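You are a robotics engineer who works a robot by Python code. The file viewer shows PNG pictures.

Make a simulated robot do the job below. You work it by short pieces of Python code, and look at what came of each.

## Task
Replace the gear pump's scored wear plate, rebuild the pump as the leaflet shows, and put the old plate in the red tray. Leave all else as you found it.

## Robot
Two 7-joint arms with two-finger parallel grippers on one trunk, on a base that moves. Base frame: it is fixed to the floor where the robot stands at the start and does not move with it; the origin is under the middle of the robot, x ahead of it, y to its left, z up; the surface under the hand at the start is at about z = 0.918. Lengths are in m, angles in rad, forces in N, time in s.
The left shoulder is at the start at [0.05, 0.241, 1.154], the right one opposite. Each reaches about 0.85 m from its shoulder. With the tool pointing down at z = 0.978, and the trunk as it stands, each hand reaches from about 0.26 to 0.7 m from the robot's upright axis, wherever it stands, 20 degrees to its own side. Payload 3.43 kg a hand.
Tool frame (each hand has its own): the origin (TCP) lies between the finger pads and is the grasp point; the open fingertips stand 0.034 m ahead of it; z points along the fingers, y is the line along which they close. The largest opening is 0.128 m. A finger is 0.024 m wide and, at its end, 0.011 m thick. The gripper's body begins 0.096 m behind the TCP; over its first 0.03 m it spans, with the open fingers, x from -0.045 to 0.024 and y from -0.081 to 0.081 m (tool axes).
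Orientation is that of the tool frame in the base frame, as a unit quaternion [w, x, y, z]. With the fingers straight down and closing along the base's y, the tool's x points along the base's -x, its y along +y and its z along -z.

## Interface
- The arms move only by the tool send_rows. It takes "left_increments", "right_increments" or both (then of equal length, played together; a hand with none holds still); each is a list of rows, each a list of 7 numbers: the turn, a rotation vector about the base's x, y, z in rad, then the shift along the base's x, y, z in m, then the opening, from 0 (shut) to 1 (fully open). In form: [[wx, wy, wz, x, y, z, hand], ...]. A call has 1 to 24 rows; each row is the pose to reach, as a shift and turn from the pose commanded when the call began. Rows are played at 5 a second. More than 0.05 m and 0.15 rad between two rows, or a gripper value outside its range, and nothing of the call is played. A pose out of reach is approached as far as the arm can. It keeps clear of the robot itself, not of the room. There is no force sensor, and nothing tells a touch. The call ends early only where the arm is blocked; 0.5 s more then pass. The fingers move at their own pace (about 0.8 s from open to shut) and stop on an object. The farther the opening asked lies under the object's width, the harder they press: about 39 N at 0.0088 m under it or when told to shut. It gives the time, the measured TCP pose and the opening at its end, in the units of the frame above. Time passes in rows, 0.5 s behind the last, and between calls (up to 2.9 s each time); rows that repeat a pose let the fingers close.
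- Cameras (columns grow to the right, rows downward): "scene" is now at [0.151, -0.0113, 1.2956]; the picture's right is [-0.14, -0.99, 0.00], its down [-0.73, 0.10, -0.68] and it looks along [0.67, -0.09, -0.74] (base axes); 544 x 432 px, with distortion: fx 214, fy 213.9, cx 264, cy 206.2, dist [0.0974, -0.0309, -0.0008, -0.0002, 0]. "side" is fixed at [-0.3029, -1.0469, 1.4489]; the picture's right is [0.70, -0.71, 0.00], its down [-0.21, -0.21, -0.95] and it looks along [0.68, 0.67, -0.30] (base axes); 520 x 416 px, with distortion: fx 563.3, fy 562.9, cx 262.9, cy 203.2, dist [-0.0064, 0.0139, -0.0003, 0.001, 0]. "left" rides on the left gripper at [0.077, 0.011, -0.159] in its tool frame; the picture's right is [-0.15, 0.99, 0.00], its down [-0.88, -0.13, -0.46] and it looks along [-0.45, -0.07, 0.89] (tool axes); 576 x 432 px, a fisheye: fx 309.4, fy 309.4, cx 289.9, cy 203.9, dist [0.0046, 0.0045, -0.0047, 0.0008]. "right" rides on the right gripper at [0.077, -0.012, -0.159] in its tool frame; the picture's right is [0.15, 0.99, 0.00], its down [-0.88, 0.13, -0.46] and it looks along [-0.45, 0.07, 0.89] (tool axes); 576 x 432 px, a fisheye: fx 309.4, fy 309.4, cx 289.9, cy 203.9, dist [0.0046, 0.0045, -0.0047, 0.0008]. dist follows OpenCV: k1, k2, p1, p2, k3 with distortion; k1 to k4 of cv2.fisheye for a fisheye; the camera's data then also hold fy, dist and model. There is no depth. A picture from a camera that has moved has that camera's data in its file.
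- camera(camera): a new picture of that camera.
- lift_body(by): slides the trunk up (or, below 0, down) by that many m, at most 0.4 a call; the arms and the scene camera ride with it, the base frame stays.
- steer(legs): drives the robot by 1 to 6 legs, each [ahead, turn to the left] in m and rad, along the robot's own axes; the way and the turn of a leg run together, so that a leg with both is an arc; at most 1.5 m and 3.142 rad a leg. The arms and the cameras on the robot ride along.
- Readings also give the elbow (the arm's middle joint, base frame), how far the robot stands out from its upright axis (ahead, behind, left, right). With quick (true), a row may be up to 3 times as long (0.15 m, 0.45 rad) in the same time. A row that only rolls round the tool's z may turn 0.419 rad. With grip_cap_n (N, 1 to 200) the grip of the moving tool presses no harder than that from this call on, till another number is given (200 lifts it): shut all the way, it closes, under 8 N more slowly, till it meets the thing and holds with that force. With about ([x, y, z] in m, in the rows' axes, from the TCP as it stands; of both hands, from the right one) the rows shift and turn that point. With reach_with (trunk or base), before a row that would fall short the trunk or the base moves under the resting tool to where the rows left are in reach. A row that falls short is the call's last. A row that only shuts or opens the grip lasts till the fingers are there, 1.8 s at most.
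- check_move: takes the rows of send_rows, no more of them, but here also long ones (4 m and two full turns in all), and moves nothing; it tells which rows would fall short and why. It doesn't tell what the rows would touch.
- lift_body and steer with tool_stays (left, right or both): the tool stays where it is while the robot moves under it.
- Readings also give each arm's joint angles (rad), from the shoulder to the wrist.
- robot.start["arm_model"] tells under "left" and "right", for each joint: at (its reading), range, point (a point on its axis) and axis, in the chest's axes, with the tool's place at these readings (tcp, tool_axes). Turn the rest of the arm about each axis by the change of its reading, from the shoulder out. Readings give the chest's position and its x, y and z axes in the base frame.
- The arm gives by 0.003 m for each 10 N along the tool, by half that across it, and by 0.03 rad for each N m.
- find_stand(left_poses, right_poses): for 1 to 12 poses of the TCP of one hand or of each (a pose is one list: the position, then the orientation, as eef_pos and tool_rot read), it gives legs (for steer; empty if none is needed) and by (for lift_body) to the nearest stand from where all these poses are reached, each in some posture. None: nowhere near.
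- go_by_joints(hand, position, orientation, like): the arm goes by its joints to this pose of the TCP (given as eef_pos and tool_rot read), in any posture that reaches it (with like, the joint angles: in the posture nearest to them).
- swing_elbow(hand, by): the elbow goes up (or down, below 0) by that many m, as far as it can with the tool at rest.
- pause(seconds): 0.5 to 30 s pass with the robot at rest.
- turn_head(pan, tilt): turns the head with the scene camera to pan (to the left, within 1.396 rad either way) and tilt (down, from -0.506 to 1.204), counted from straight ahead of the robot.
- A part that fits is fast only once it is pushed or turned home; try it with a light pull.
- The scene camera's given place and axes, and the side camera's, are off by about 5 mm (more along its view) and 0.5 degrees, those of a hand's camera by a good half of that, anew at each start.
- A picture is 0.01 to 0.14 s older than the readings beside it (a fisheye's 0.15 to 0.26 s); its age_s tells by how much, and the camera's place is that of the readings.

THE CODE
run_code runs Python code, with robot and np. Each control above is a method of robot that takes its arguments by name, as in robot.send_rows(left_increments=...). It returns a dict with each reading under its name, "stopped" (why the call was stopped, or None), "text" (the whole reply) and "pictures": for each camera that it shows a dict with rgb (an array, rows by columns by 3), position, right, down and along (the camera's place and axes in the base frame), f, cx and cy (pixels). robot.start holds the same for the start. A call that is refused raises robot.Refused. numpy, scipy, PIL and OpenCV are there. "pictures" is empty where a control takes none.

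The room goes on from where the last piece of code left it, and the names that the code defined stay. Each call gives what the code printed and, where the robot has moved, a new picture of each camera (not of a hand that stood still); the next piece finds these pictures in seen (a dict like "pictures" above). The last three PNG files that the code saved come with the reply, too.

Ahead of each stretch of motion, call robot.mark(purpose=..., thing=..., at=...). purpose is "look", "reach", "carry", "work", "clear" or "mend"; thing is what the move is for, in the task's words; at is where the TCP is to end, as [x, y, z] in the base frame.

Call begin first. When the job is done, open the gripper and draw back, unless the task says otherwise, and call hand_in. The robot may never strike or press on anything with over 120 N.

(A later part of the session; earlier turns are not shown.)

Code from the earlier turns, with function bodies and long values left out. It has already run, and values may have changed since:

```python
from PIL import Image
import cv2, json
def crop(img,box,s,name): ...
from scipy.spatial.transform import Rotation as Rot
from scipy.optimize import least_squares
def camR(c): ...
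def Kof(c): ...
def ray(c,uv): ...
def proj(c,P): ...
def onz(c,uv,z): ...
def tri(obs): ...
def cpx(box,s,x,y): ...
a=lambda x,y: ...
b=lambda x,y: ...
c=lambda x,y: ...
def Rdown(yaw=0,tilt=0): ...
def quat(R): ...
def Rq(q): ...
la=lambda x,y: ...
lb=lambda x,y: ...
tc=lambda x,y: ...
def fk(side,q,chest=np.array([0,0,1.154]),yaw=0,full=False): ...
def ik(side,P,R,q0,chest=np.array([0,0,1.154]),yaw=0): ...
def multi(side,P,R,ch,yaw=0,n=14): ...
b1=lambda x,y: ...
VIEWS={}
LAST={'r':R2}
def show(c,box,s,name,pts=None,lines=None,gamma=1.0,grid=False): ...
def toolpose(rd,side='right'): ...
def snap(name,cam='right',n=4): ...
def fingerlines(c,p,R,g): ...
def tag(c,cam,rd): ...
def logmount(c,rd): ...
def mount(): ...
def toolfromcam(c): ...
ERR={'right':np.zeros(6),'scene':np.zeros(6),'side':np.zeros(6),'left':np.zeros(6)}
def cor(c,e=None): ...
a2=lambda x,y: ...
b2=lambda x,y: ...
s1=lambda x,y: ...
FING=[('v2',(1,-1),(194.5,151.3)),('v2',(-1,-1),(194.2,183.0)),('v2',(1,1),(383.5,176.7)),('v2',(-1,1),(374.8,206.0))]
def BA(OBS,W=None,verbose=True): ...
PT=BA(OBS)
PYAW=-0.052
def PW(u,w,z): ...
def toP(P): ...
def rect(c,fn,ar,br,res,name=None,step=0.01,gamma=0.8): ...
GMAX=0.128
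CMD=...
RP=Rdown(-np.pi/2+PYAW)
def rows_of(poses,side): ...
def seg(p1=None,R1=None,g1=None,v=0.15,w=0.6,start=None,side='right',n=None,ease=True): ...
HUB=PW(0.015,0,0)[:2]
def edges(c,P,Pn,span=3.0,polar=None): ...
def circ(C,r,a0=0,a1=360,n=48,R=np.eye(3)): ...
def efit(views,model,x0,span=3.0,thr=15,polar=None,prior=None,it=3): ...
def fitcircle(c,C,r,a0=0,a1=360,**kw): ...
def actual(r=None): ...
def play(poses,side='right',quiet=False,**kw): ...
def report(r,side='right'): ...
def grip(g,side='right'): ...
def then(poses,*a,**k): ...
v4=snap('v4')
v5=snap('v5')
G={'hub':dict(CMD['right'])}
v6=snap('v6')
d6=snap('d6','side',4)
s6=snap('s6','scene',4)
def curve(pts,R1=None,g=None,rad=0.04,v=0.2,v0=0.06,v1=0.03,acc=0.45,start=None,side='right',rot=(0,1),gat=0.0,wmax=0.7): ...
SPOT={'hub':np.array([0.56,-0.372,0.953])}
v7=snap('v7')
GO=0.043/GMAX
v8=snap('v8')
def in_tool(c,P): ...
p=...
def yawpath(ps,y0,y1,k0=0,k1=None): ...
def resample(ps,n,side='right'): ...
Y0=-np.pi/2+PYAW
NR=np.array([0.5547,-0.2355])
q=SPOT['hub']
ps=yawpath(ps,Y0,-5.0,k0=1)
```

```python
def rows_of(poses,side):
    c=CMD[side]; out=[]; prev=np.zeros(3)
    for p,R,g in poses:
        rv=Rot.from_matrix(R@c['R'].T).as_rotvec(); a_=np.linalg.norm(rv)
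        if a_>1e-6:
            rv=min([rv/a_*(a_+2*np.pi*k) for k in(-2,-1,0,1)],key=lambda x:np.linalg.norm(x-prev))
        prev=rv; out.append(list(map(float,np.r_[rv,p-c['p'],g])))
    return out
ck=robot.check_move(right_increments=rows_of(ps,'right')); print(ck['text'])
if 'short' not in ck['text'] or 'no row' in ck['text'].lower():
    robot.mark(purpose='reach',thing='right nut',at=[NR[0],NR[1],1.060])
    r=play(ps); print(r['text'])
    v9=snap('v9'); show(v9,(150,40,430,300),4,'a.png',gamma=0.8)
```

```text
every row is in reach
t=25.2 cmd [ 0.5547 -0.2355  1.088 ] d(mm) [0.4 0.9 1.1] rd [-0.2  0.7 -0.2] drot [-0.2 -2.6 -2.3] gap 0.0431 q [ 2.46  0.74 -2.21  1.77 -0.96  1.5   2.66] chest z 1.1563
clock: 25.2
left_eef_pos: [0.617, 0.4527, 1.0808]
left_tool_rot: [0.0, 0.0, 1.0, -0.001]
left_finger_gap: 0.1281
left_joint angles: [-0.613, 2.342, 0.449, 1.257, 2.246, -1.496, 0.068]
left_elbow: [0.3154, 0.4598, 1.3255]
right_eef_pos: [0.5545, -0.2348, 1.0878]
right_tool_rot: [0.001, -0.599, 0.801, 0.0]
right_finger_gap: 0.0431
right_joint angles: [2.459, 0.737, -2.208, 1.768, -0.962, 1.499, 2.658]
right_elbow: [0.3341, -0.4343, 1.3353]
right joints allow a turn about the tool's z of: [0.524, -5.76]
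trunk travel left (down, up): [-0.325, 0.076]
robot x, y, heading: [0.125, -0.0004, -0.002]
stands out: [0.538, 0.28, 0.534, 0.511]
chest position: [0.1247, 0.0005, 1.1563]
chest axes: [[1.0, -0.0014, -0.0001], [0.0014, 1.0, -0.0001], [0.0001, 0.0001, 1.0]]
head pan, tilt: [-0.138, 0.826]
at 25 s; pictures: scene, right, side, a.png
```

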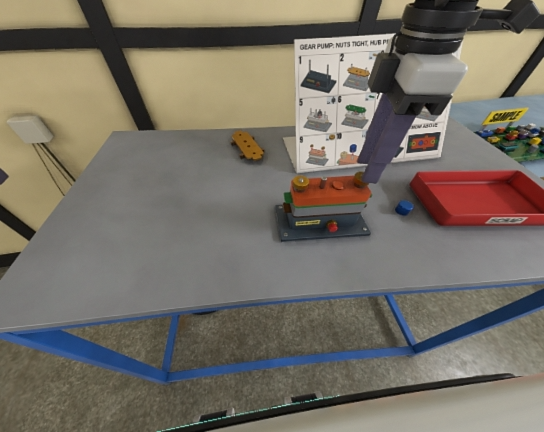

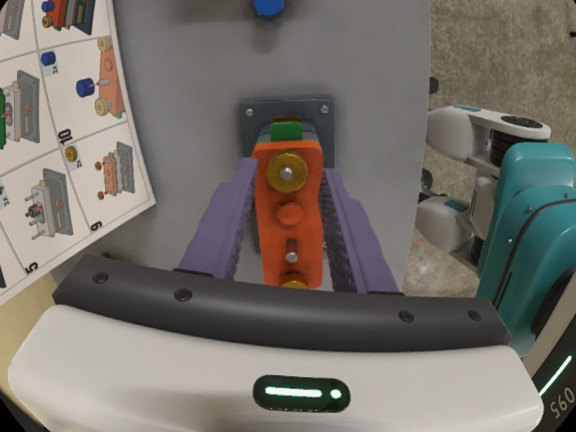

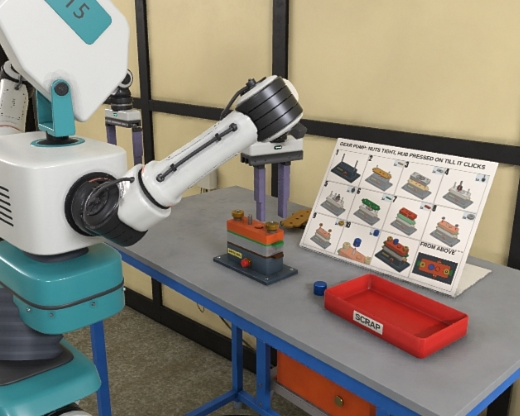

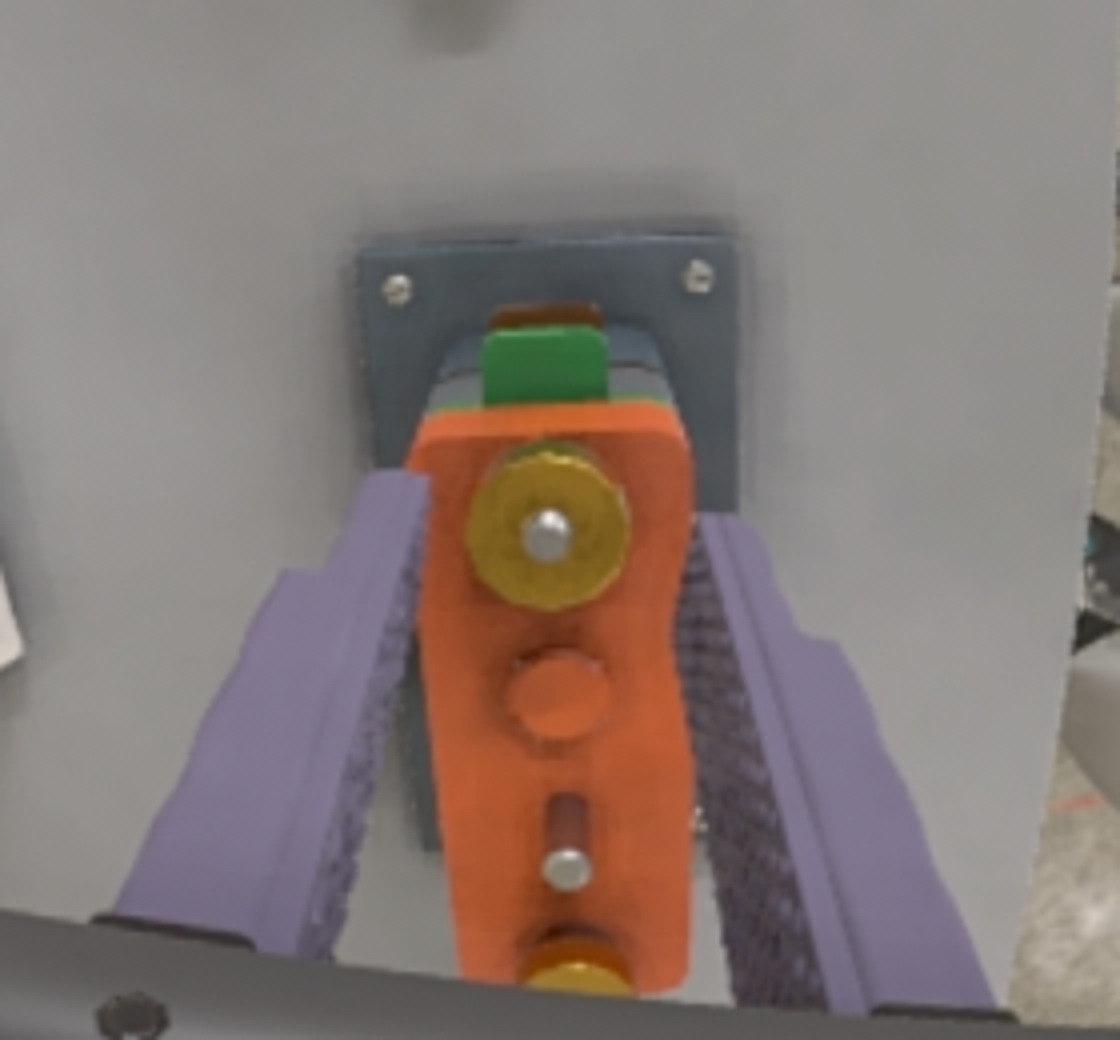

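```python
for n,p_,R_ in [('v2',(0.557,-0.17,1.20),Rdown(-np.pi/2)),('v3',(HUB[0],HUB[1],1.095),RP),('v4',G['hub']['p'],RP),('v5',G['hub']['p'],RP),('v6',G['hub']['p']+[0,0,0.036],RP),('v7',SPOT['hub'],RP),('v8',SPOT['hub'],RP),('v9',CMD['right']['p'],CMD['right']['R'])]:
    VIEWS[n]['cmd']=(np.array(p_),R_)
_snap=snap
def snap(name,cam='right',n=4):
    c=_snap(name,cam,n)
    if cam in CMD: c['cmd']=(CMD[cam]['p'].copy(),CMD[cam]['R'].copy())
    return c
FE={k:PT[k].copy() for k in('FL','FR','BL','BR','nutL','nutR')}
def screwfit(c,P):
    # brightness centroid of the screw head
    cc=cor(c); uv=proj(cc,P); rad=0.0036*cc['f']/np.linalg.norm(P-cc['position'])
    x=efit(c,lambda x:circ([x[0],x[1],P[2]],x[2],n=24),[P[0],P[1],0.0035],span=3,thr=8,polar=(-0.58,-0.58,-0.58),prior=lambda x:[(x[2]-0.0035)/0.001],it=4)
    return np.array([x[0],x[1],P[2]]),x[2],round(efit.rms,2),efit.n
VIS={'v0':['FR','BR','nutR'],'v1':['FR','BR','FL','nutR','nutL'],'v2':['FL','BL','FR','nutL','nutR'],'v3':['FL','BL','nutL','nutR'],'v4':['FL','BL','nutL','nutR'],'v6':['FL','BL','nutL','nutR'],'v8':['BR'],'v9':['FR','BR','nutR']}
O2={}
def observe(vn,names):
    c=VIEWS[vn]
    for k in names:
        f_=screwfit(c,FE[k]) if k in('FL','FR','BL','BR') else fitcircle(c,FE[k],0.0148,polar=(0,-1,0.7))
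        O2.setdefault(k,{})[vn]=proj(cor(c),f_[0]); print(vn,k,((f_[0]-FE[k])*1000).round(1)[:2],round(f_[1]*1000,1),f_[2:])
for vn,l in VIS.items(): observe(vn,l)
```

```text
v0 FR [0.8 0.6] 4.1 (0.21, 25)
v0 BR [ 1.1 -0.1] 3.7 (0.17, 25)
v0 nutR [1.2 0.5] 14.9 (0.2, 42)
v1 FR [-0.4 -2.1] 1.9 (0.4, 25)
v1 BR [-0.   0.3] 3.8 (0.14, 25)
v1 FL [-0.5  0.2] 3.5 (0.19, 25)
v1 nutR [0.6 0.3] 15.0 (0.22, 48)
v1 nutL [0.1 0.4] 14.6 (0.15, 46)
v2 FL [0.4 0.1] 4.0 (0.26, 25)
v2 BL [ 0.2 -0.2] 3.8 (0.31, 25)
v2 FR [ 0.  -0.1] 3.0 (0.28, 25)
v2 nutL [ 0.1 -0.1] 14.9 (0.17, 48)
v2 nutR [-0.1 -0.5] 14.9 (0.2, 48)
v3 FL [-0.6  2. ] 3.7 (0.29, 25)
v3 BL [-0.9  2.2] 3.6 (0.22, 25)
v3 nutL [-0.6  0.7] 14.8 (0.22, 47)
v3 nutR [-0.2  1. ] 14.6 (0.2, 48)
v4 FL [-1.6  3.6] 3.8 (0.51, 25)
v4 BL [-1.5  3.9] 3.6 (0.21, 19)
v4 nutL [-1.1  2.4] 14.9 (0.27, 46)
v4 nutR [-0.7  2.4] 14.5 (0.25, 48)
v6 FL [-0.4 -0.4] 1.1 (0.51, 25)
v6 BL [0.1 3.1] 4.0 (0.3, 25)
v6 nutL [0.1 1.7] 15.2 (0.25, 23)
v6 nutR [0.5 0.2] 14.8 (0.18, 48)
v8 BR [1.4 1.6] 3.7 (0.34, 25)
v9 FR [-0.9  0.9] 5.2 (0.59, 14)
v9 BR [ 0.4 -0.3] 1.6 (0.53, 25)
v9 nutR [2.  4.1] 14.9 (0.23, 37)
at 25 s; pictures: none, as the robot has not moved
```

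```python
def screwfit(c,P,win=9):
    cc=cor(c); uv=proj(cc,P); rad=0.0037*cc['f']/np.linalg.norm(P-cc['position'])
    L=c['f32'][...,0]; u0,v0=int(round(uv[0])),int(round(uv[1]))
    L=np.minimum(L,np.percentile(L[max(0,v0-win):v0+win,max(0,u0-win):u0+win],93))
    D=cv2.GaussianBlur(L,(0,0),rad*0.6)-cv2.GaussianBlur(L,(0,0),rad*1.2)
    sub=D[max(0,v0-win):v0+win+1,max(0,u0-win):u0+win+1]; j,i=np.unravel_index(np.argmax(sub),sub.shape)
    P0_=onz(cc,(max(0,u0-win)+i,max(0,v0-win)+j),P[2])
    x=efit(c,lambda x:circ([x[0],x[1],P[2]],x[2],n=24),[P0_[0],P0_[1],0.0037],span=1.5,thr=8,polar=(-0.58,-0.58,-0.58),prior=lambda x:[(x[2]-0.0037)/0.0002],it=3)
    return np.array([x[0],x[1],P[2]]),x[2],round(efit.rms,2),efit.n
def nutfit(c,P):
    f_=fitcircle(c,P,0.0148,polar=(0,-1,0.7),span=6); return fitcircle(c,f_[0],0.0148,polar=(0,-1,0.7),span=2)
def observe(vn,names,verbose=True):
    c=VIEWS[vn]
    for k in names:
        f_=screwfit(c,FE[k]) if k in('FL','FR','BL','BR') else nutfit(c,FE[k])
        O2.setdefault(k,{})[vn]=proj(cor(c),f_[0])
        if verbose: print(vn,k,((f_[0]-FE[k])*1000).round(1)[:2],round(f_[1]*1000,1),f_[2:])
for vn,l in VIS.items(): observe(vn,l)
def camfromtool(c,p,R,e=None):
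    t,M=MNT; d=dict(c); d['position']=p+R@t; d['right'],d['down'],d['along']=M@R.T; return cor(d,e)
MNT=mount()
def BA2(O,fing=FING,sc_=0.0006,sr=0.0009,verbose=True):
    names=list(O); vs=sorted({v for n in O for v in O[n]}); TP={v:toolfromcam(VIEWS[v]) for v in vs}
    def unpack(x):
        e=x[:6]; X=x[6:6+3*len(names)].reshape(-1,3); D=x[6+3*len(names):-1].reshape(-1,6); return e,X,D
    def pose(v,d): p,R=TP[v]; return p+d[:3],Rot.from_rotvec(d[3:]).as_matrix()@R
    def f(x):
        e,X,D=unpack(x); w=x[-1]; res=[e/np.array([.002,.002,.003,.004,.004,.004]),[(w-0.0115)/0.0007]]; CV={}
        for v,d in zip(vs,D):
            p,R=pose(v,d); CV[v]=camfromtool(VIEWS[v],p,R,e); res+=[d[:3]/sr,d[3:]/0.002]
            if 'cmd' in VIEWS[v] and not VIEWS[v].get('contact'):
                pc,Rc=VIEWS[v]['cmd']; res+=[(p-pc)/sc_,Rot.from_matrix(R@Rc.T).as_rotvec()/0.002]
        for n,P in zip(names,X):
            for v,uv in O[n].items(): res.append((proj(CV[v],P)-uv)/0.25)
        c0=camfromtool(VIEWS['v2'],np.zeros(3),np.eye(3),e)
        for v,(sx,sy),uv in fing: res.append((proj(c0,np.array([sx*w,sy*VIEWS[v]['rd']['right_finger_gap']/2,0.034]))-uv)/0.7)
        I={n:X[i] for i,n in enumerate(names)}
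        res.append([(I[k][2]-I['FL'][2])/0.0002 for k in('FR','BL','BR')]+[(I['nutL'][2]-I['nutR'][2])/0.0003])
        return np.concatenate(res)
    s=least_squares(f,np.r_[ERR['right'],np.ravel([FE[n] for n in names]),np.zeros(6*len(vs)),0.0115],x_scale=0.001,loss='soft_l1',f_scale=2)
    e,X,D=unpack(s.x); sdv=np.sqrt(np.diag(np.linalg.inv(s.jac.T@s.jac)))
    if verbose:
        print('rms',np.sqrt(np.mean(s.fun**2)),'e',e*1000,'sd',sdv[:6]*1000,s.x[-1])
        for i,n in enumerate(names): print(n,X[i],sdv[6+3*i:9+3*i]*1000,{v:np.round(proj(camfromtool(VIEWS[v],*pose(v,D[vs.index(v)]),e),X[i])-uv,1).tolist() for v,uv in O[n].items()})
        for v,d in zip(vs,D):
            p,R=pose(v,d); t='';
            if 'cmd' in VIEWS[v]: pc,Rc=VIEWS[v]['cmd']; t=(((p-pc)*1000).round(1),(Rot.from_matrix(R@Rc.T).as_rotvec()*1000).round(1))
            print(v,'vs cam',(d*1000).round(1),'vs cmd',*t)
    return e,dict(zip(names,X)),{v:pose(v,d) for v,d in zip(vs,D)}
e,X,PS=BA2(O2)
```

```text
v0 FR [0.8 0.7] 3.9 (0.31, 25)
v0 BR [ 1.1 -0.1] 3.7 (0.16, 25)
v0 nutR [1.2 0.5] 14.9 (0.2, 42)
v1 FR [0.1 0.2] 3.7 (0.3, 25)
v1 BR [-0.   0.3] 3.7 (0.14, 25)
v1 FL [-0.4  0.2] 3.7 (0.2, 25)
v1 nutR [0.6 0.3] 15.0 (0.22, 48)
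v1 nutL [0.1 0.4] 14.6 (0.15, 46)
v2 FL [0.4 0.1] 3.8 (0.31, 25)
v2 BL [ 0.2 -0.2] 3.7 (0.31, 25)
v2 FR [-0.1  0.1] 3.3 (0.53, 24)
v2 nutL [ 0.1 -0.1] 14.9 (0.17, 48)
v2 nutR [-0.1 -0.5] 14.9 (0.2, 48)
v3 FL [-0.6  2. ] 3.7 (0.28, 25)
v3 BL [-0.9  2.2] 3.7 (0.23, 25)
v3 nutL [-0.6  0.7] 14.8 (0.22, 47)
v3 nutR [-0.2  1. ] 14.6 (0.2, 48)
v4 FL [-1.5  3.7] 3.8 (0.28, 24)
v4 BL [-1.8  4. ] 3.7 (0.19, 25)
v4 nutL [-1.1  2.4] 14.9 (0.27, 46)
v4 nutR [-0.7  2.4] 14.5 (0.25, 48)
v6 FL [-0.6  3.1] 3.8 (0.37, 25)
v6 BL [0.2 3.1] 3.9 (0.34, 25)
v6 nutL [0.1 1.7] 15.2 (0.25, 23)
v6 nutR [0.5 0.1] 14.8 (0.18, 48)
v8 BR [1.4 1.6] 3.7 (0.34, 25)
v9 FR [2.1 6.4] 3.8 (0.31, 25)
v9 BR [1.5 2. ] 3.7 (0.18, 25)
v9 nutR [2.  4.1] 14.9 (0.23, 37)
rms 0.9468215908416551 e [ 1.8652 -1.616   2.9953  4.2928 -1.5193 -0.1449] sd [0.4537 0.5905 0.7022 2.5352 1.7319 1.975 ] 0.011449752148343153
FR [ 0.5152 -0.2583  0.9284] [0.3447 0.4325 1.3052] {'v0': [0.2, 0.0], 'v1': [0.3, 0.1], 'v2': [-0.0, -0.2], 'v9': [-0.0, -1.5]}
BR [ 0.5927 -0.2634  0.9284] [0.4083 0.4263 1.3298] {'v0': [-0.2, -0.1], 'v1': [-0.6, -0.1], 'v8': [-0.1, 0.0], 'v9': [-0.1, 1.1]}
nutR [ 0.556  -0.2344  1.0398] [0.2659 0.3053 0.7949] {'v0': [-0.0, 0.1], 'v1': [0.1, -0.1], 'v2': [0.3, 0.1], 'v3': [-0.0, 0.2], 'v4': [-0.0, 0.2], 'v6': [-0.0, -0.5], 'v9': [0.1, -0.0]}
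FL [ 0.5232 -0.0915  0.9283] [0.469  0.5266 1.3118] {'v1': [0.1, 0.2], 'v2': [-0.2, -0.2], 'v3': [-0.1, 0.0], 'v4': [-0.0, 0.0], 'v6': [0.2, 0.2]}
nutL [ 0.5613 -0.1194  1.0399] [0.349  0.365  0.8334] {'v1': [-0.1, -0.1], 'v2': [-0.0, 0.2], 'v3': [0.1, -0.1], 'v4': [-0.0, -0.1], 'v6': [-0.0, 0.1]}
BL [ 0.6007 -0.0948  0.9283] [0.4834 0.5348 1.3266] {'v2': [-0.1, -0.4], 'v3': [0.1, 0.1], 'v4': [0.2, 0.1], 'v6': [-0.2, 0.0]}
v0 vs cam [ 0.3  0.1  0.4  0.3  0.  -0.7] vs cmd
v1 vs cam [ 0.6  0.7  0.2  1.2 -1.3 -2.5] vs cmd
v2 vs cam [-1.1  1.3  0.1  4.3  2.5  1.4] vs cmd [ 0.1  0.6 -0. ] [2.7 0.2 0.5]
v3 vs cam [-0.5  1.   0.5 -0.4  1.5 -1.3] vs cmd [ 0.7 -0.8  0.5] [-0.8 -1.2  1.2]
v4 vs cam [ 0.1 -0.8  0.2 -0.4  0.1 -1.6] vs cmd [ 0.6 -0.1  0.8] [-1.3 -1.6  0.8]
v6 vs cam [-1.1 -0.1 -1.2  0.5  1.7 -1.8] vs cmd [ 0.1 -0.  -1.7] [-0.9 -1.5  1.6]
v8 vs cam [-1.4  0.3 -0.7  0.8  1.7 -0. ] vs cmd [-0.1 -0.4  0.1] [-1.1 -1.4  0.7]
v9 vs cam [-0.4 -0.8 -0.8 -0.2  0.5  2.5] vs cmd [0.  0.  0.3] [-0.3 -2.1  0.3]
at 25 s; pictures: none, as the robot has not moved
```

```python
vb=snap('v9b')
def shift(c1,c2,box):
    A=c1['f32'][box[1]:box[3],box[0]:box[2]].mean(2);B=c2['f32'][box[1]:box[3],box[0]:box[2]].mean(2)
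    W=np.eye(2,3,dtype=np.float32); cv2.findTransformECC(A,B,W,cv2.MOTION_TRANSLATION,(3,100,1e-6),None,1); return W[:,2]
print(shift(v9,vb,(235,90,340,150)),vb['position'],v9['position'],vb['age_s'])
show(v9,(230,90,345,205),9,'a.png',pts=[O2[k]['v9'] for k in('FR','BR','nutR')],gamma=0.8)
show(VIEWS['v1'],(310,105,470,230),7,'b.png',pts=[O2[k]['v1'] for k in VIS['v1']],gamma=0.8)
show(VIEWS['v6'],(235,45,360,280),5,'c.png',pts=[O2[k]['v6'] for k in VIS['v6']],gamma=0.8)
```

```text
[0.0021 0.0015] [ 0.544  -0.3117  1.2489] [ 0.544  -0.3117  1.2489] 0.195
at 25 s; pictures: a.png, b.png, c.png
```

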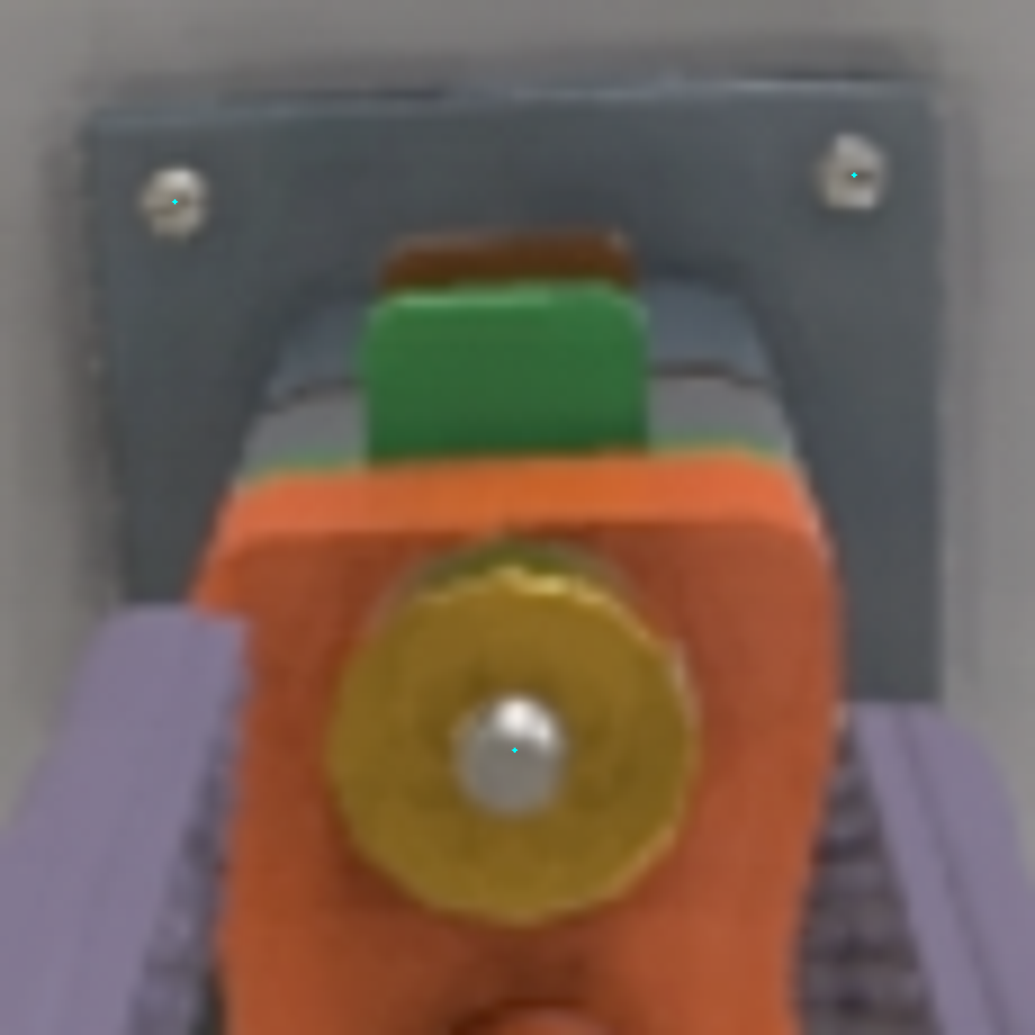

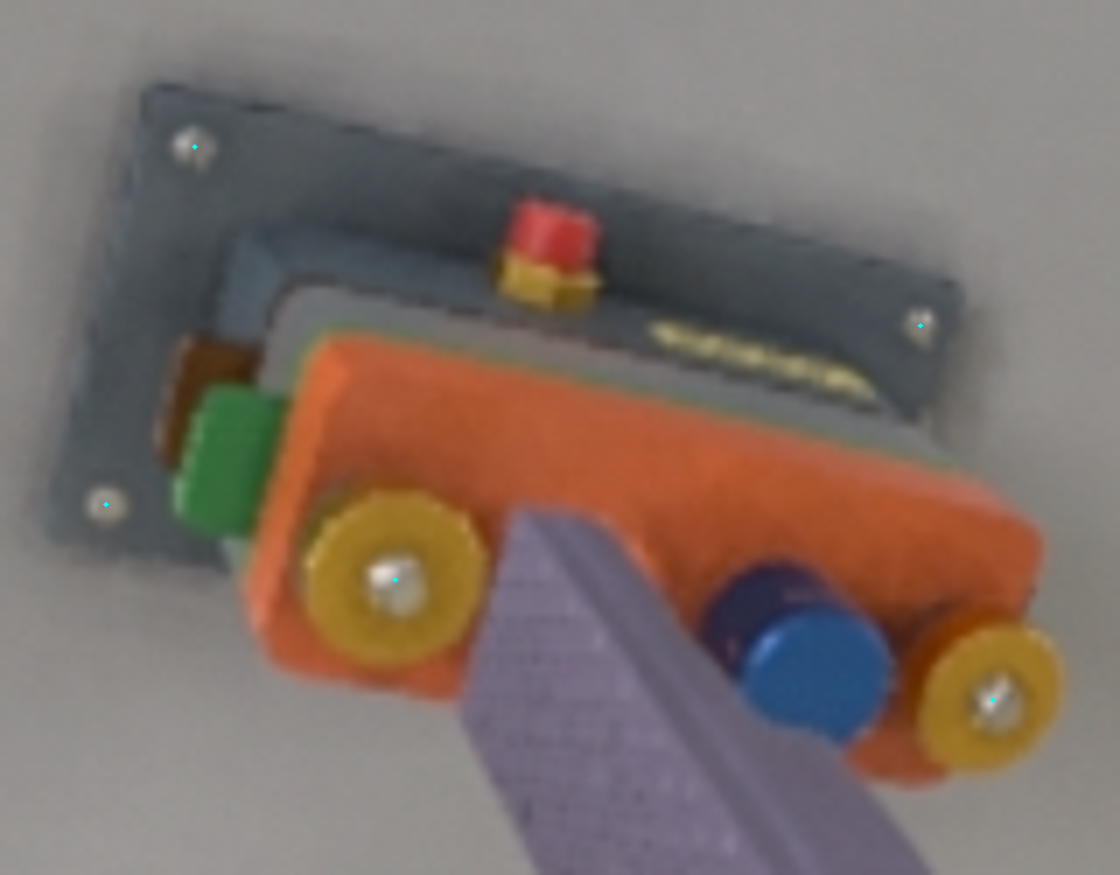

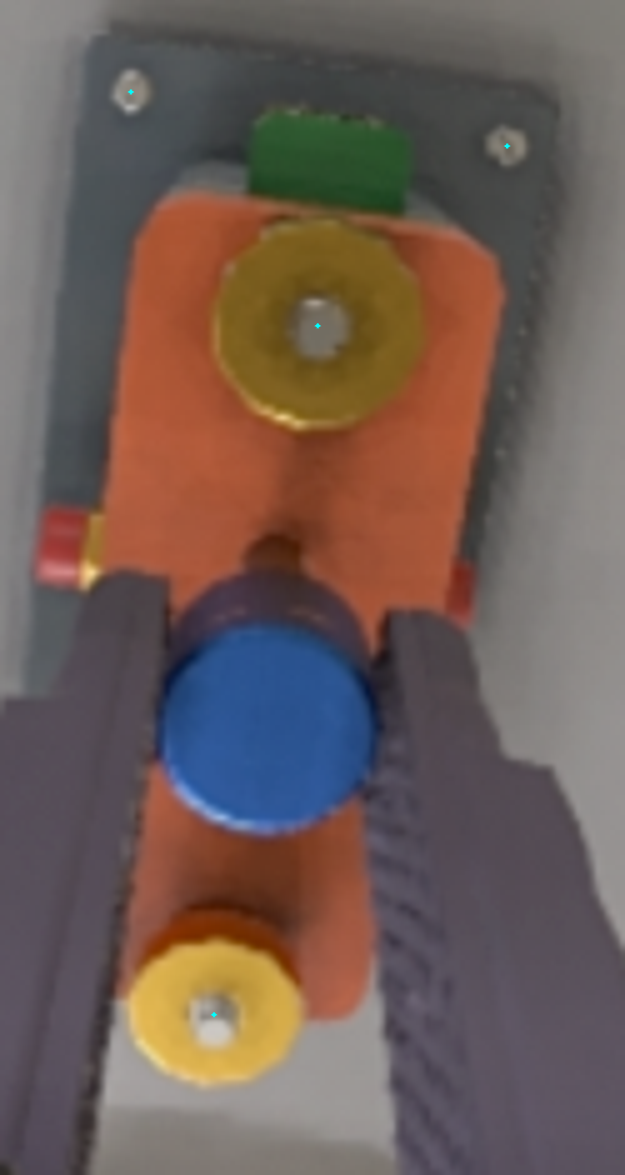

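```python
def rest(t=0.5):
    r=robot.pause(seconds=t); LAST['r']=r; return r
r=rest(); report(r)
v10=snap('v10'); print(shift(v9,v10,(235,100,265,125)),shift(v9,v10,(310,95,340,122)))
for k in O2: O2[k].pop('v9',None); O2[k].pop('v6',None)
observe('v10',['FR','BR','nutR'])
e,X,PS=BA2(O2)
```

```text
t=25.7 cmd [ 0.5547 -0.2355  1.088 ] d(mm) [0.2 0.7 1.1] rd [-0.3  0.4 -0.1] drot [-0.2 -2.4  1.1] gap 0.0431 q [ 2.46  0.74 -2.21  1.77 -0.96  1.5   2.66] chest z 1.1563
[-1.101   1.5664] [-1.0821 -2.2828]
v10 FR [3.3 3.6] 3.7 (0.26, 25)
v10 BR [3.1 3.6] 3.8 (0.28, 25)
v10 nutR [2.  3.9] 15.1 (0.23, 32)
rms 0.6094813335816903 e [ 1.7312 -1.9407  2.6585  2.8955 -0.7955  1.7051] sd [0.4501 0.5299 0.6968 2.2034 1.711  1.9838] 0.011472852269585452
FR [ 0.5156 -0.2589  0.9271] [0.3498 0.3595 1.277 ] {'v0': [-0.2, -0.0], 'v1': [0.0, 0.1], 'v2': [0.2, -0.1], 'v10': [0.2, 0.0]}
BR [ 0.5935 -0.2628  0.9271] [0.4125 0.356  1.2975] {'v0': [0.1, -0.0], 'v1': [-0.1, 0.1], 'v8': [-0.0, -0.0], 'v10': [0.0, 0.0]}
nutR [ 0.5559 -0.2345  1.0394] [0.283  0.3126 0.7878] {'v0': [0.0, 0.0], 'v1': [0.2, -0.2], 'v2': [0.2, 0.0], 'v3': [-0.0, 0.1], 'v4': [-0.0, 0.1], 'v10': [-0.1, -0.1]}
FL [ 0.5235 -0.0915  0.9271] [0.4945 0.5191 1.2817] {'v1': [-0.1, 0.2], 'v2': [-0.2, -0.2], 'v3': [-0.1, 0.1], 'v4': [0.1, 0.0]}
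nutL [ 0.5614 -0.1193  1.0394] [0.3791 0.3983 0.8302] {'v1': [-0.0, -0.0], 'v2': [-0.1, 0.3], 'v3': [0.1, -0.1], 'v4': [-0.0, -0.1]}
BL [ 0.6011 -0.0949  0.9271] [0.5121 0.5364 1.2969] {'v2': [-0.1, -0.4], 'v3': [0.0, 0.1], 'v4': [0.1, 0.1]}
v0 vs cam [ 0.  -0.3  0.  -0.6 -0.   0.3] vs cmd
v1 vs cam [ 0.5  0.4 -0.2 -0.6 -2.3 -1.1] vs cmd
v10 vs cam [-0.4 -0.7 -0.8  0.2  2.  -0.7] vs cmd [-0.2  0.   0.3] [-0.  -0.5  0.4]
v2 vs cam [-1.3  1.4  0.   4.1  2.5  1.7] vs cmd [-0.   0.7 -0.2] [2.7 0.  1. ]
v3 vs cam [-0.6  0.9  0.2 -0.5  1.4 -1.6] vs cmd [ 0.6 -0.8  0.1] [-0.7 -1.4  1.1]
v4 vs cam [ 0.  -0.9 -0.2 -0.4  0.  -1.9] vs cmd [ 0.6 -0.2  0.3] [-1.2 -1.7  0.8]
v8 vs cam [-1.1  0.5 -0.6  0.8  1.6 -0.4] vs cmd [ 0.1 -0.2  0.2] [-0.9 -1.5  0.7]
at 26 s; pictures: scene, side
```

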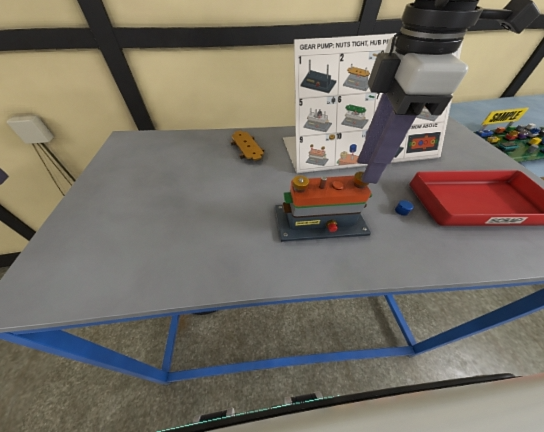

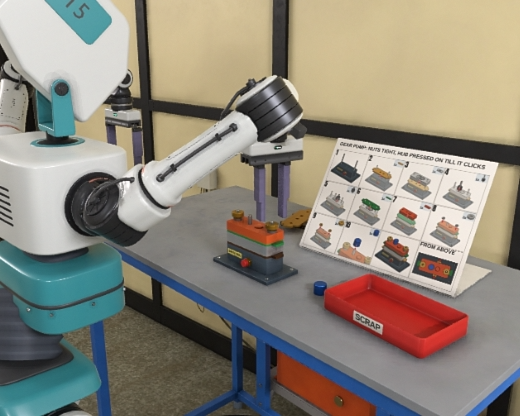

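```python
ERR['right']=e; FE.update(X)
for v_,ps_ in PS.items(): VIEWS[v_]['pose']=ps_
_cor0=cor
def camfromtool(c,p,R,e=None):
    t,M=MNT; d=dict(c); d['position']=p+R@t; d['right'],d['down'],d['along']=M@R.T; return _cor0(d,e)
def cor(c,e=None):
    if c['cam']=='right' and ('pose' in c or 'cmd' in c): return camfromtool(c,*c.get('pose',c.get('cmd')),e)
    return _cor0(c,e)
def tpose(c): return c.get('pose',c.get('cmd'))
def in_tool(c,P):
    p,R=tpose(c); return (np.array(P)-p)@R
PC=(FE['nutL'][:2]+FE['nutR'][:2])/2; d_=FE['nutL']-FE['nutR']; PYAW=-np.arctan2(d_[0],d_[1]); print(PC,PYAW,np.linalg.norm(d_),[toP(FE[k]) for k in FE])
def flats(c,C,r=0.0148,ns=(8,10,12,14,16,18,20),polar=(0,-1,0.7),a0=0,a1=360):
    cc=cor(c); P,Pn=circ(C,r,a0,a1,n=180); e_,n_,st=edges(c,P,Pn,1.5,polar); Q=onz(cc,e_,C[2])-C; a_=np.arctan2(Q[:,1],Q[:,0]); rr=np.hypot(Q[:,0],Q[:,1]); m=st>8
    out={}
    for n in ns:
        A=np.c_[np.ones(len(a_)),np.cos(a_),np.sin(a_),np.cos(2*a_),np.sin(2*a_),np.cos(n*a_),np.sin(n*a_)][m]; x=np.linalg.lstsq(A,rr[m],rcond=None)[0]
        out[n]=(round(np.hypot(x[5],x[6])*1000,3),round(float((np.arctan2(x[6],x[5])+np.pi)/n),3))
    return out
for vn,k in (('v10','nutR'),('v3','nutR'),('v4','nutR'),('v3','nutL'),('v4','nutL')): print(vn,k,flats(VIEWS[vn],FE[k]))
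rect(v10,lambda a,b:PW(a,b,1.0394),(-0.035,-0.08),(0.022,-0.022),0.00005,'a.png',step=0.005)
rect(v4,lambda a,b:PW(a,b,1.0394),(0.08,0.035),(0.022,-0.022),0.00005,'b.png',step=0.005);
```

```text
[ 0.5586 -0.1769] -0.047059305160912286 0.11524631122115701 [array([ 0.0836, -0.0391,  0.9271]), array([-0.0839, -0.0391,  0.9271]), array([0.0839, 0.0386, 0.9271]), array([-0.0841,  0.0389,  0.9271]), array([0.0576, 0.    , 1.0394]), array([-0.0576,  0.    ,  1.0394])]
v10 nutR {8: (np.float64(0.173), 0.525), 10: (np.float64(0.084), 0.281), 12: (np.float64(0.093), 0.186), 14: (np.float64(0.087), 0.053), 16: (np.float64(0.077), 0.001), 18: (np.float64(0.046), 0.263), 20: (np.float64(0.036), 0.297)}
v3 nutR {8: (np.float64(0.352), 0.347), 10: (np.float64(0.245), 0.265), 12: (np.float64(0.211), 0.196), 14: (np.float64(0.185), 0.124), 16: (np.float64(0.141), 0.067), 18: (np.float64(0.089), 0.01), 20: (np.float64(0.073), 0.278)}
v4 nutR {8: (np.float64(0.133), 0.558), 10: (np.float64(0.092), 0.392), 12: (np.float64(0.082), 0.278), 14: (np.float64(0.082), 0.192), 16: (np.float64(0.07), 0.116), 18: (np.float64(0.053), 0.045), 20: (np.float64(0.041), 0.301)}
v3 nutL {8: (np.float64(0.196), 0.683), 10: (np.float64(0.045), 0.053), 12: (np.float64(0.205), 0.214), 14: (np.float64(0.04), 0.032), 16: (np.float64(0.233), 0.088), 18: (np.float64(0.015), 0.151), 20: (np.float64(0.076), 0.017)}
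v4 nutL {8: (np.float64(0.052), 0.095), 10: (np.float64(0.12), 0.429), 12: (np.float64(0.145), 0.212), 14: (np.float64(0.108), 0.061), 16: (np.float64(0.042), 0.304), 18: (np.float64(0.047), 0.134), 20: (np.float64(0.037), 0.036)}
at 26 s; pictures: a.png, b.png
```

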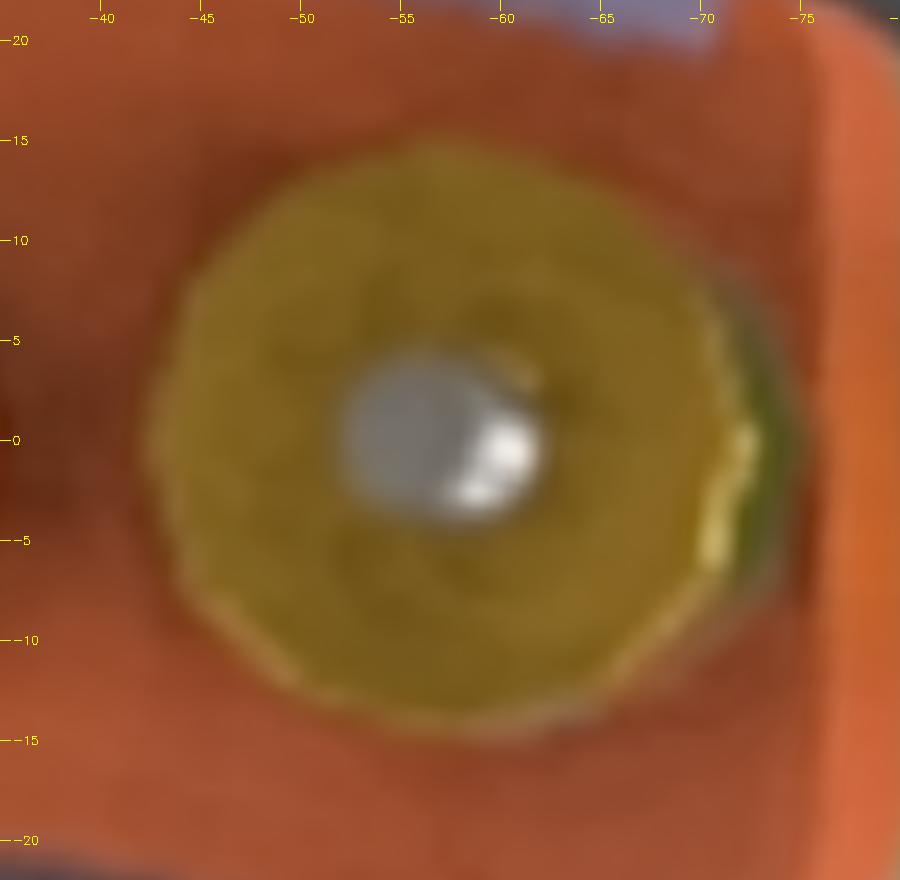

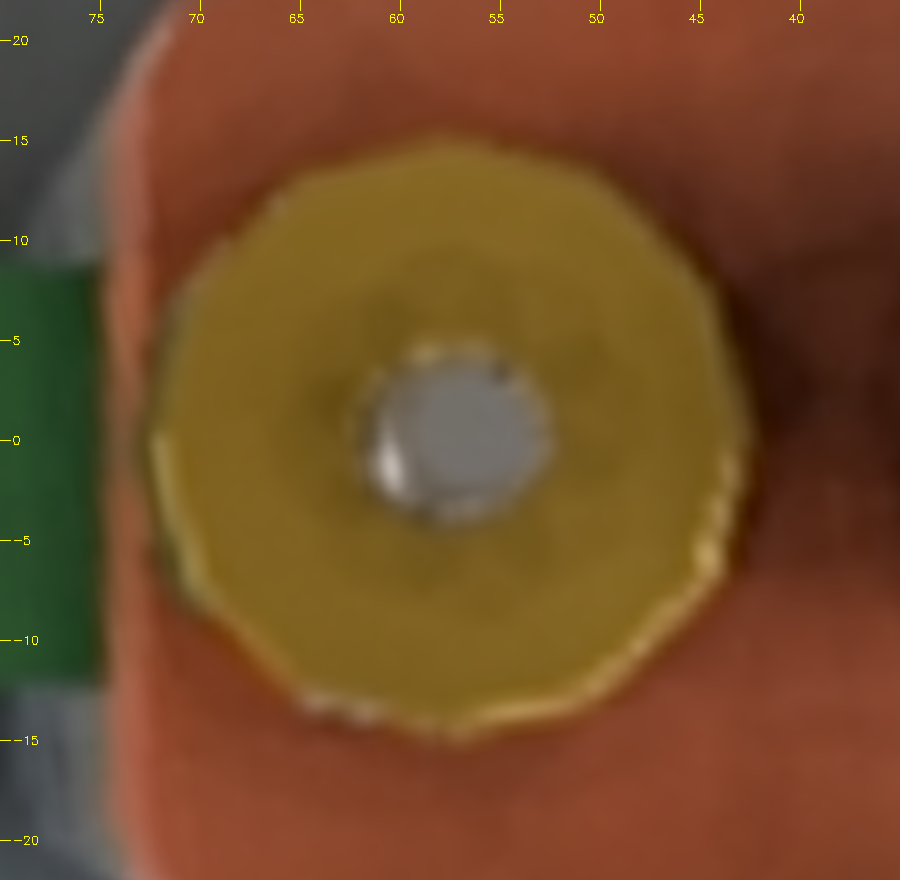

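```python
NR=FE['nutR'][:2].copy(); NL=FE['nutL'][:2].copy(); ZN=1.0608
YAW={'y':-5.021}
r=play(seg([NR[0],NR[1],ZN],Rdown(-5.021),v=0.07),quiet=True)
r=play(grip(0)); n0=snap('n0'); n0['contact']=True
def roll(y1,dz=0,g=None,step=0.41,ramp=(0.15,0.3),endramp=(0.2,),y0=None,start=None):
    p0,R0,g0=start if start is not None else (CMD['right']['p'],CMD['right']['R'],CMD['right']['g'])
    y0=YAW['y'] if y0 is None else y0; g=g0 if g is None else g; D=abs(y1-y0); fixed=sum(ramp)+sum(endramp)
    if D>fixed+0.2:
        n=int(np.ceil((D-fixed)/step)); st=list(ramp)+[(D-fixed)/n]*n+list(endramp)
    else:
        n=int(np.ceil(D/0.2)); st=[D/n]*n
    return [(p0+np.array([0,0,dz*s/D]),Rdown(y0+np.sign(y1-y0)*s),g) for s in np.cumsum(st)]
robot.mark(purpose='work',thing='right nut',at=[NR[0],NR[1],ZN+0.0015])
ps=roll(-5.021+np.pi,0.0015,ramp=(0.08,0.15,0.3))
try:
    r=play(ps); YAW['y']=-5.021+np.pi
    r=rest(); report(r); n1=snap('n1'); n1['contact']=True
    show(n0,(220,80,360,240),6,'a.png',gamma=0.8); show(n1,(220,80,360,240),6,'b.png',gamma=0.8)
except robot.Refused as e_: print(e_)
```

```text
t=27.7 cmd [ 0.5559 -0.2345  1.0608] d(mm) [-0.5 -0.4 -0.2] rd [ 1.   0.6 -0.9] drot [-3.  -1.2  1.6] gap 0.0277 q [ 2.42  0.74 -2.23  1.81 -1.    1.44  2.7 ] chest z 1.1563
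t=30.1 cmd [ 0.5559 -0.2345  1.0623] d(mm) [ 0.2 -1.  -1.3] rd [-0.3  0.5 -1.1] drot [ 0.6 -0.7 -1.2] gap 0.027 q [ 2.14  0.85 -1.84  1.81 -1.18  1.65 -0.34] chest z 1.153
t=30.6 cmd [ 0.5559 -0.2345  1.0623] d(mm) [ 0.2 -0.9 -1.3] rd [-0.3  0.5 -1.1] drot [ 0.6 -0.9 -1.1] gap 0.027 q [ 2.14  0.85 -1.84  1.81 -1.18  1.65 -0.34] chest z 1.1531
at 31 s; pictures: scene, right, side, a.png, b.png
```

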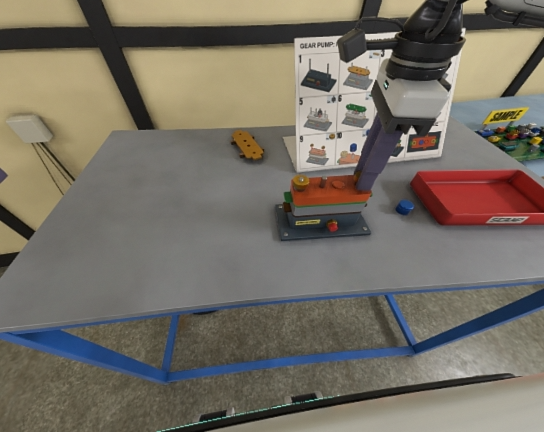

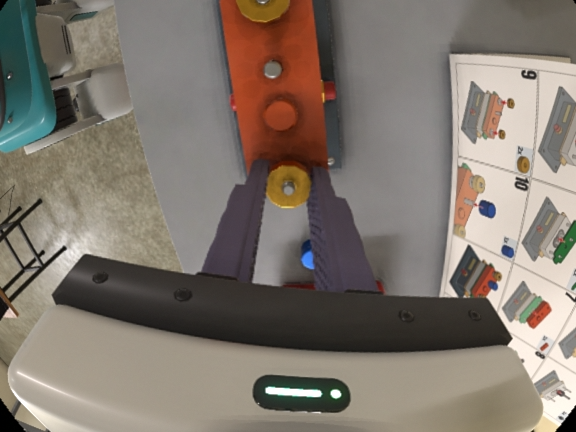

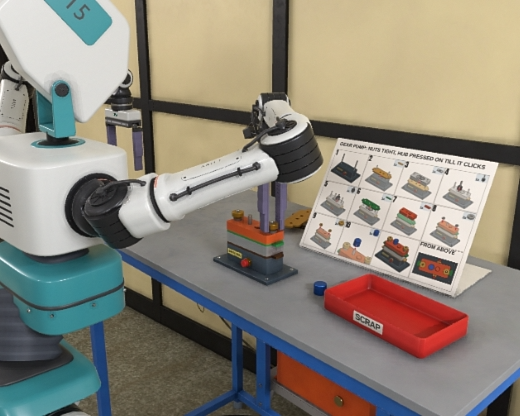

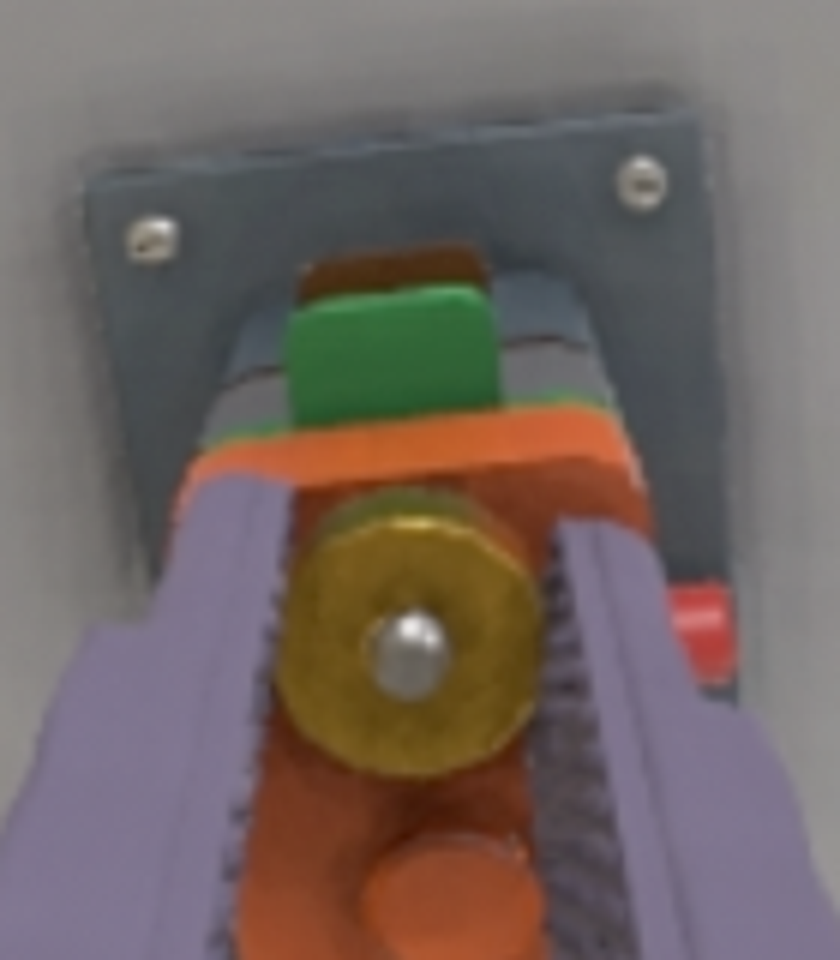

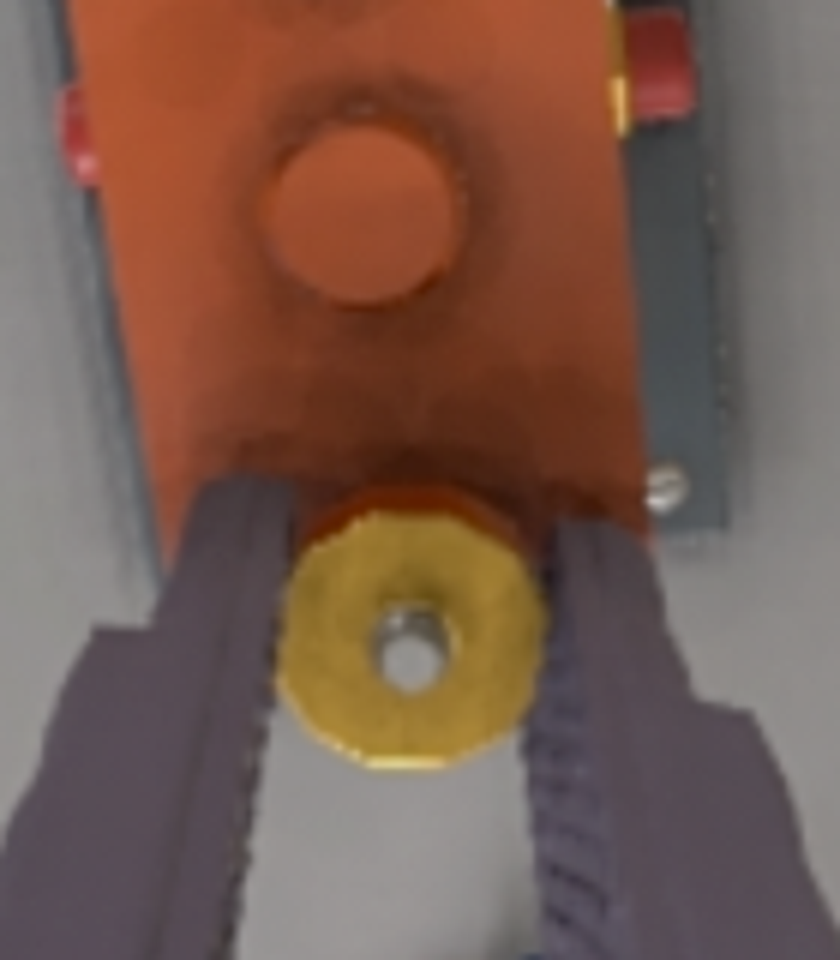

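```python
def TW(c,x,y,z):
    p,R=tpose(c); x,y,z=np.broadcast_arrays(x,y,z); return p+np.stack([x,y,z],-1)@R.T
ims=[]
for c_ in (n0,n1):
    im=rect(c_,lambda a,b:TW(c_,b,a,0.0214),(-0.018,0.018),(0.018,-0.018),0.00006,step=0.005,gamma=1).astype(float)
    g_=im.sum(2); m=cv2.GaussianBlur(g_,(0,0),40); hp=np.clip(128+(g_/m-1)*900,0,255)
    ims.append(np.vstack([im,np.dstack([hp]*3)]).astype(np.uint8))
Image.fromarray(np.hstack(ims)).save('a.png')
d7=snap('d7','side',6); 
Image.fromarray(np.hstack([np.array(Image.fromarray(x['rgb']).crop((240,195,295,250)).resize((660,660),Image.BICUBIC)) for x in (d6,d7)])).save('b.png')
```

```text
at 31 s; pictures: a.png, b.png
```

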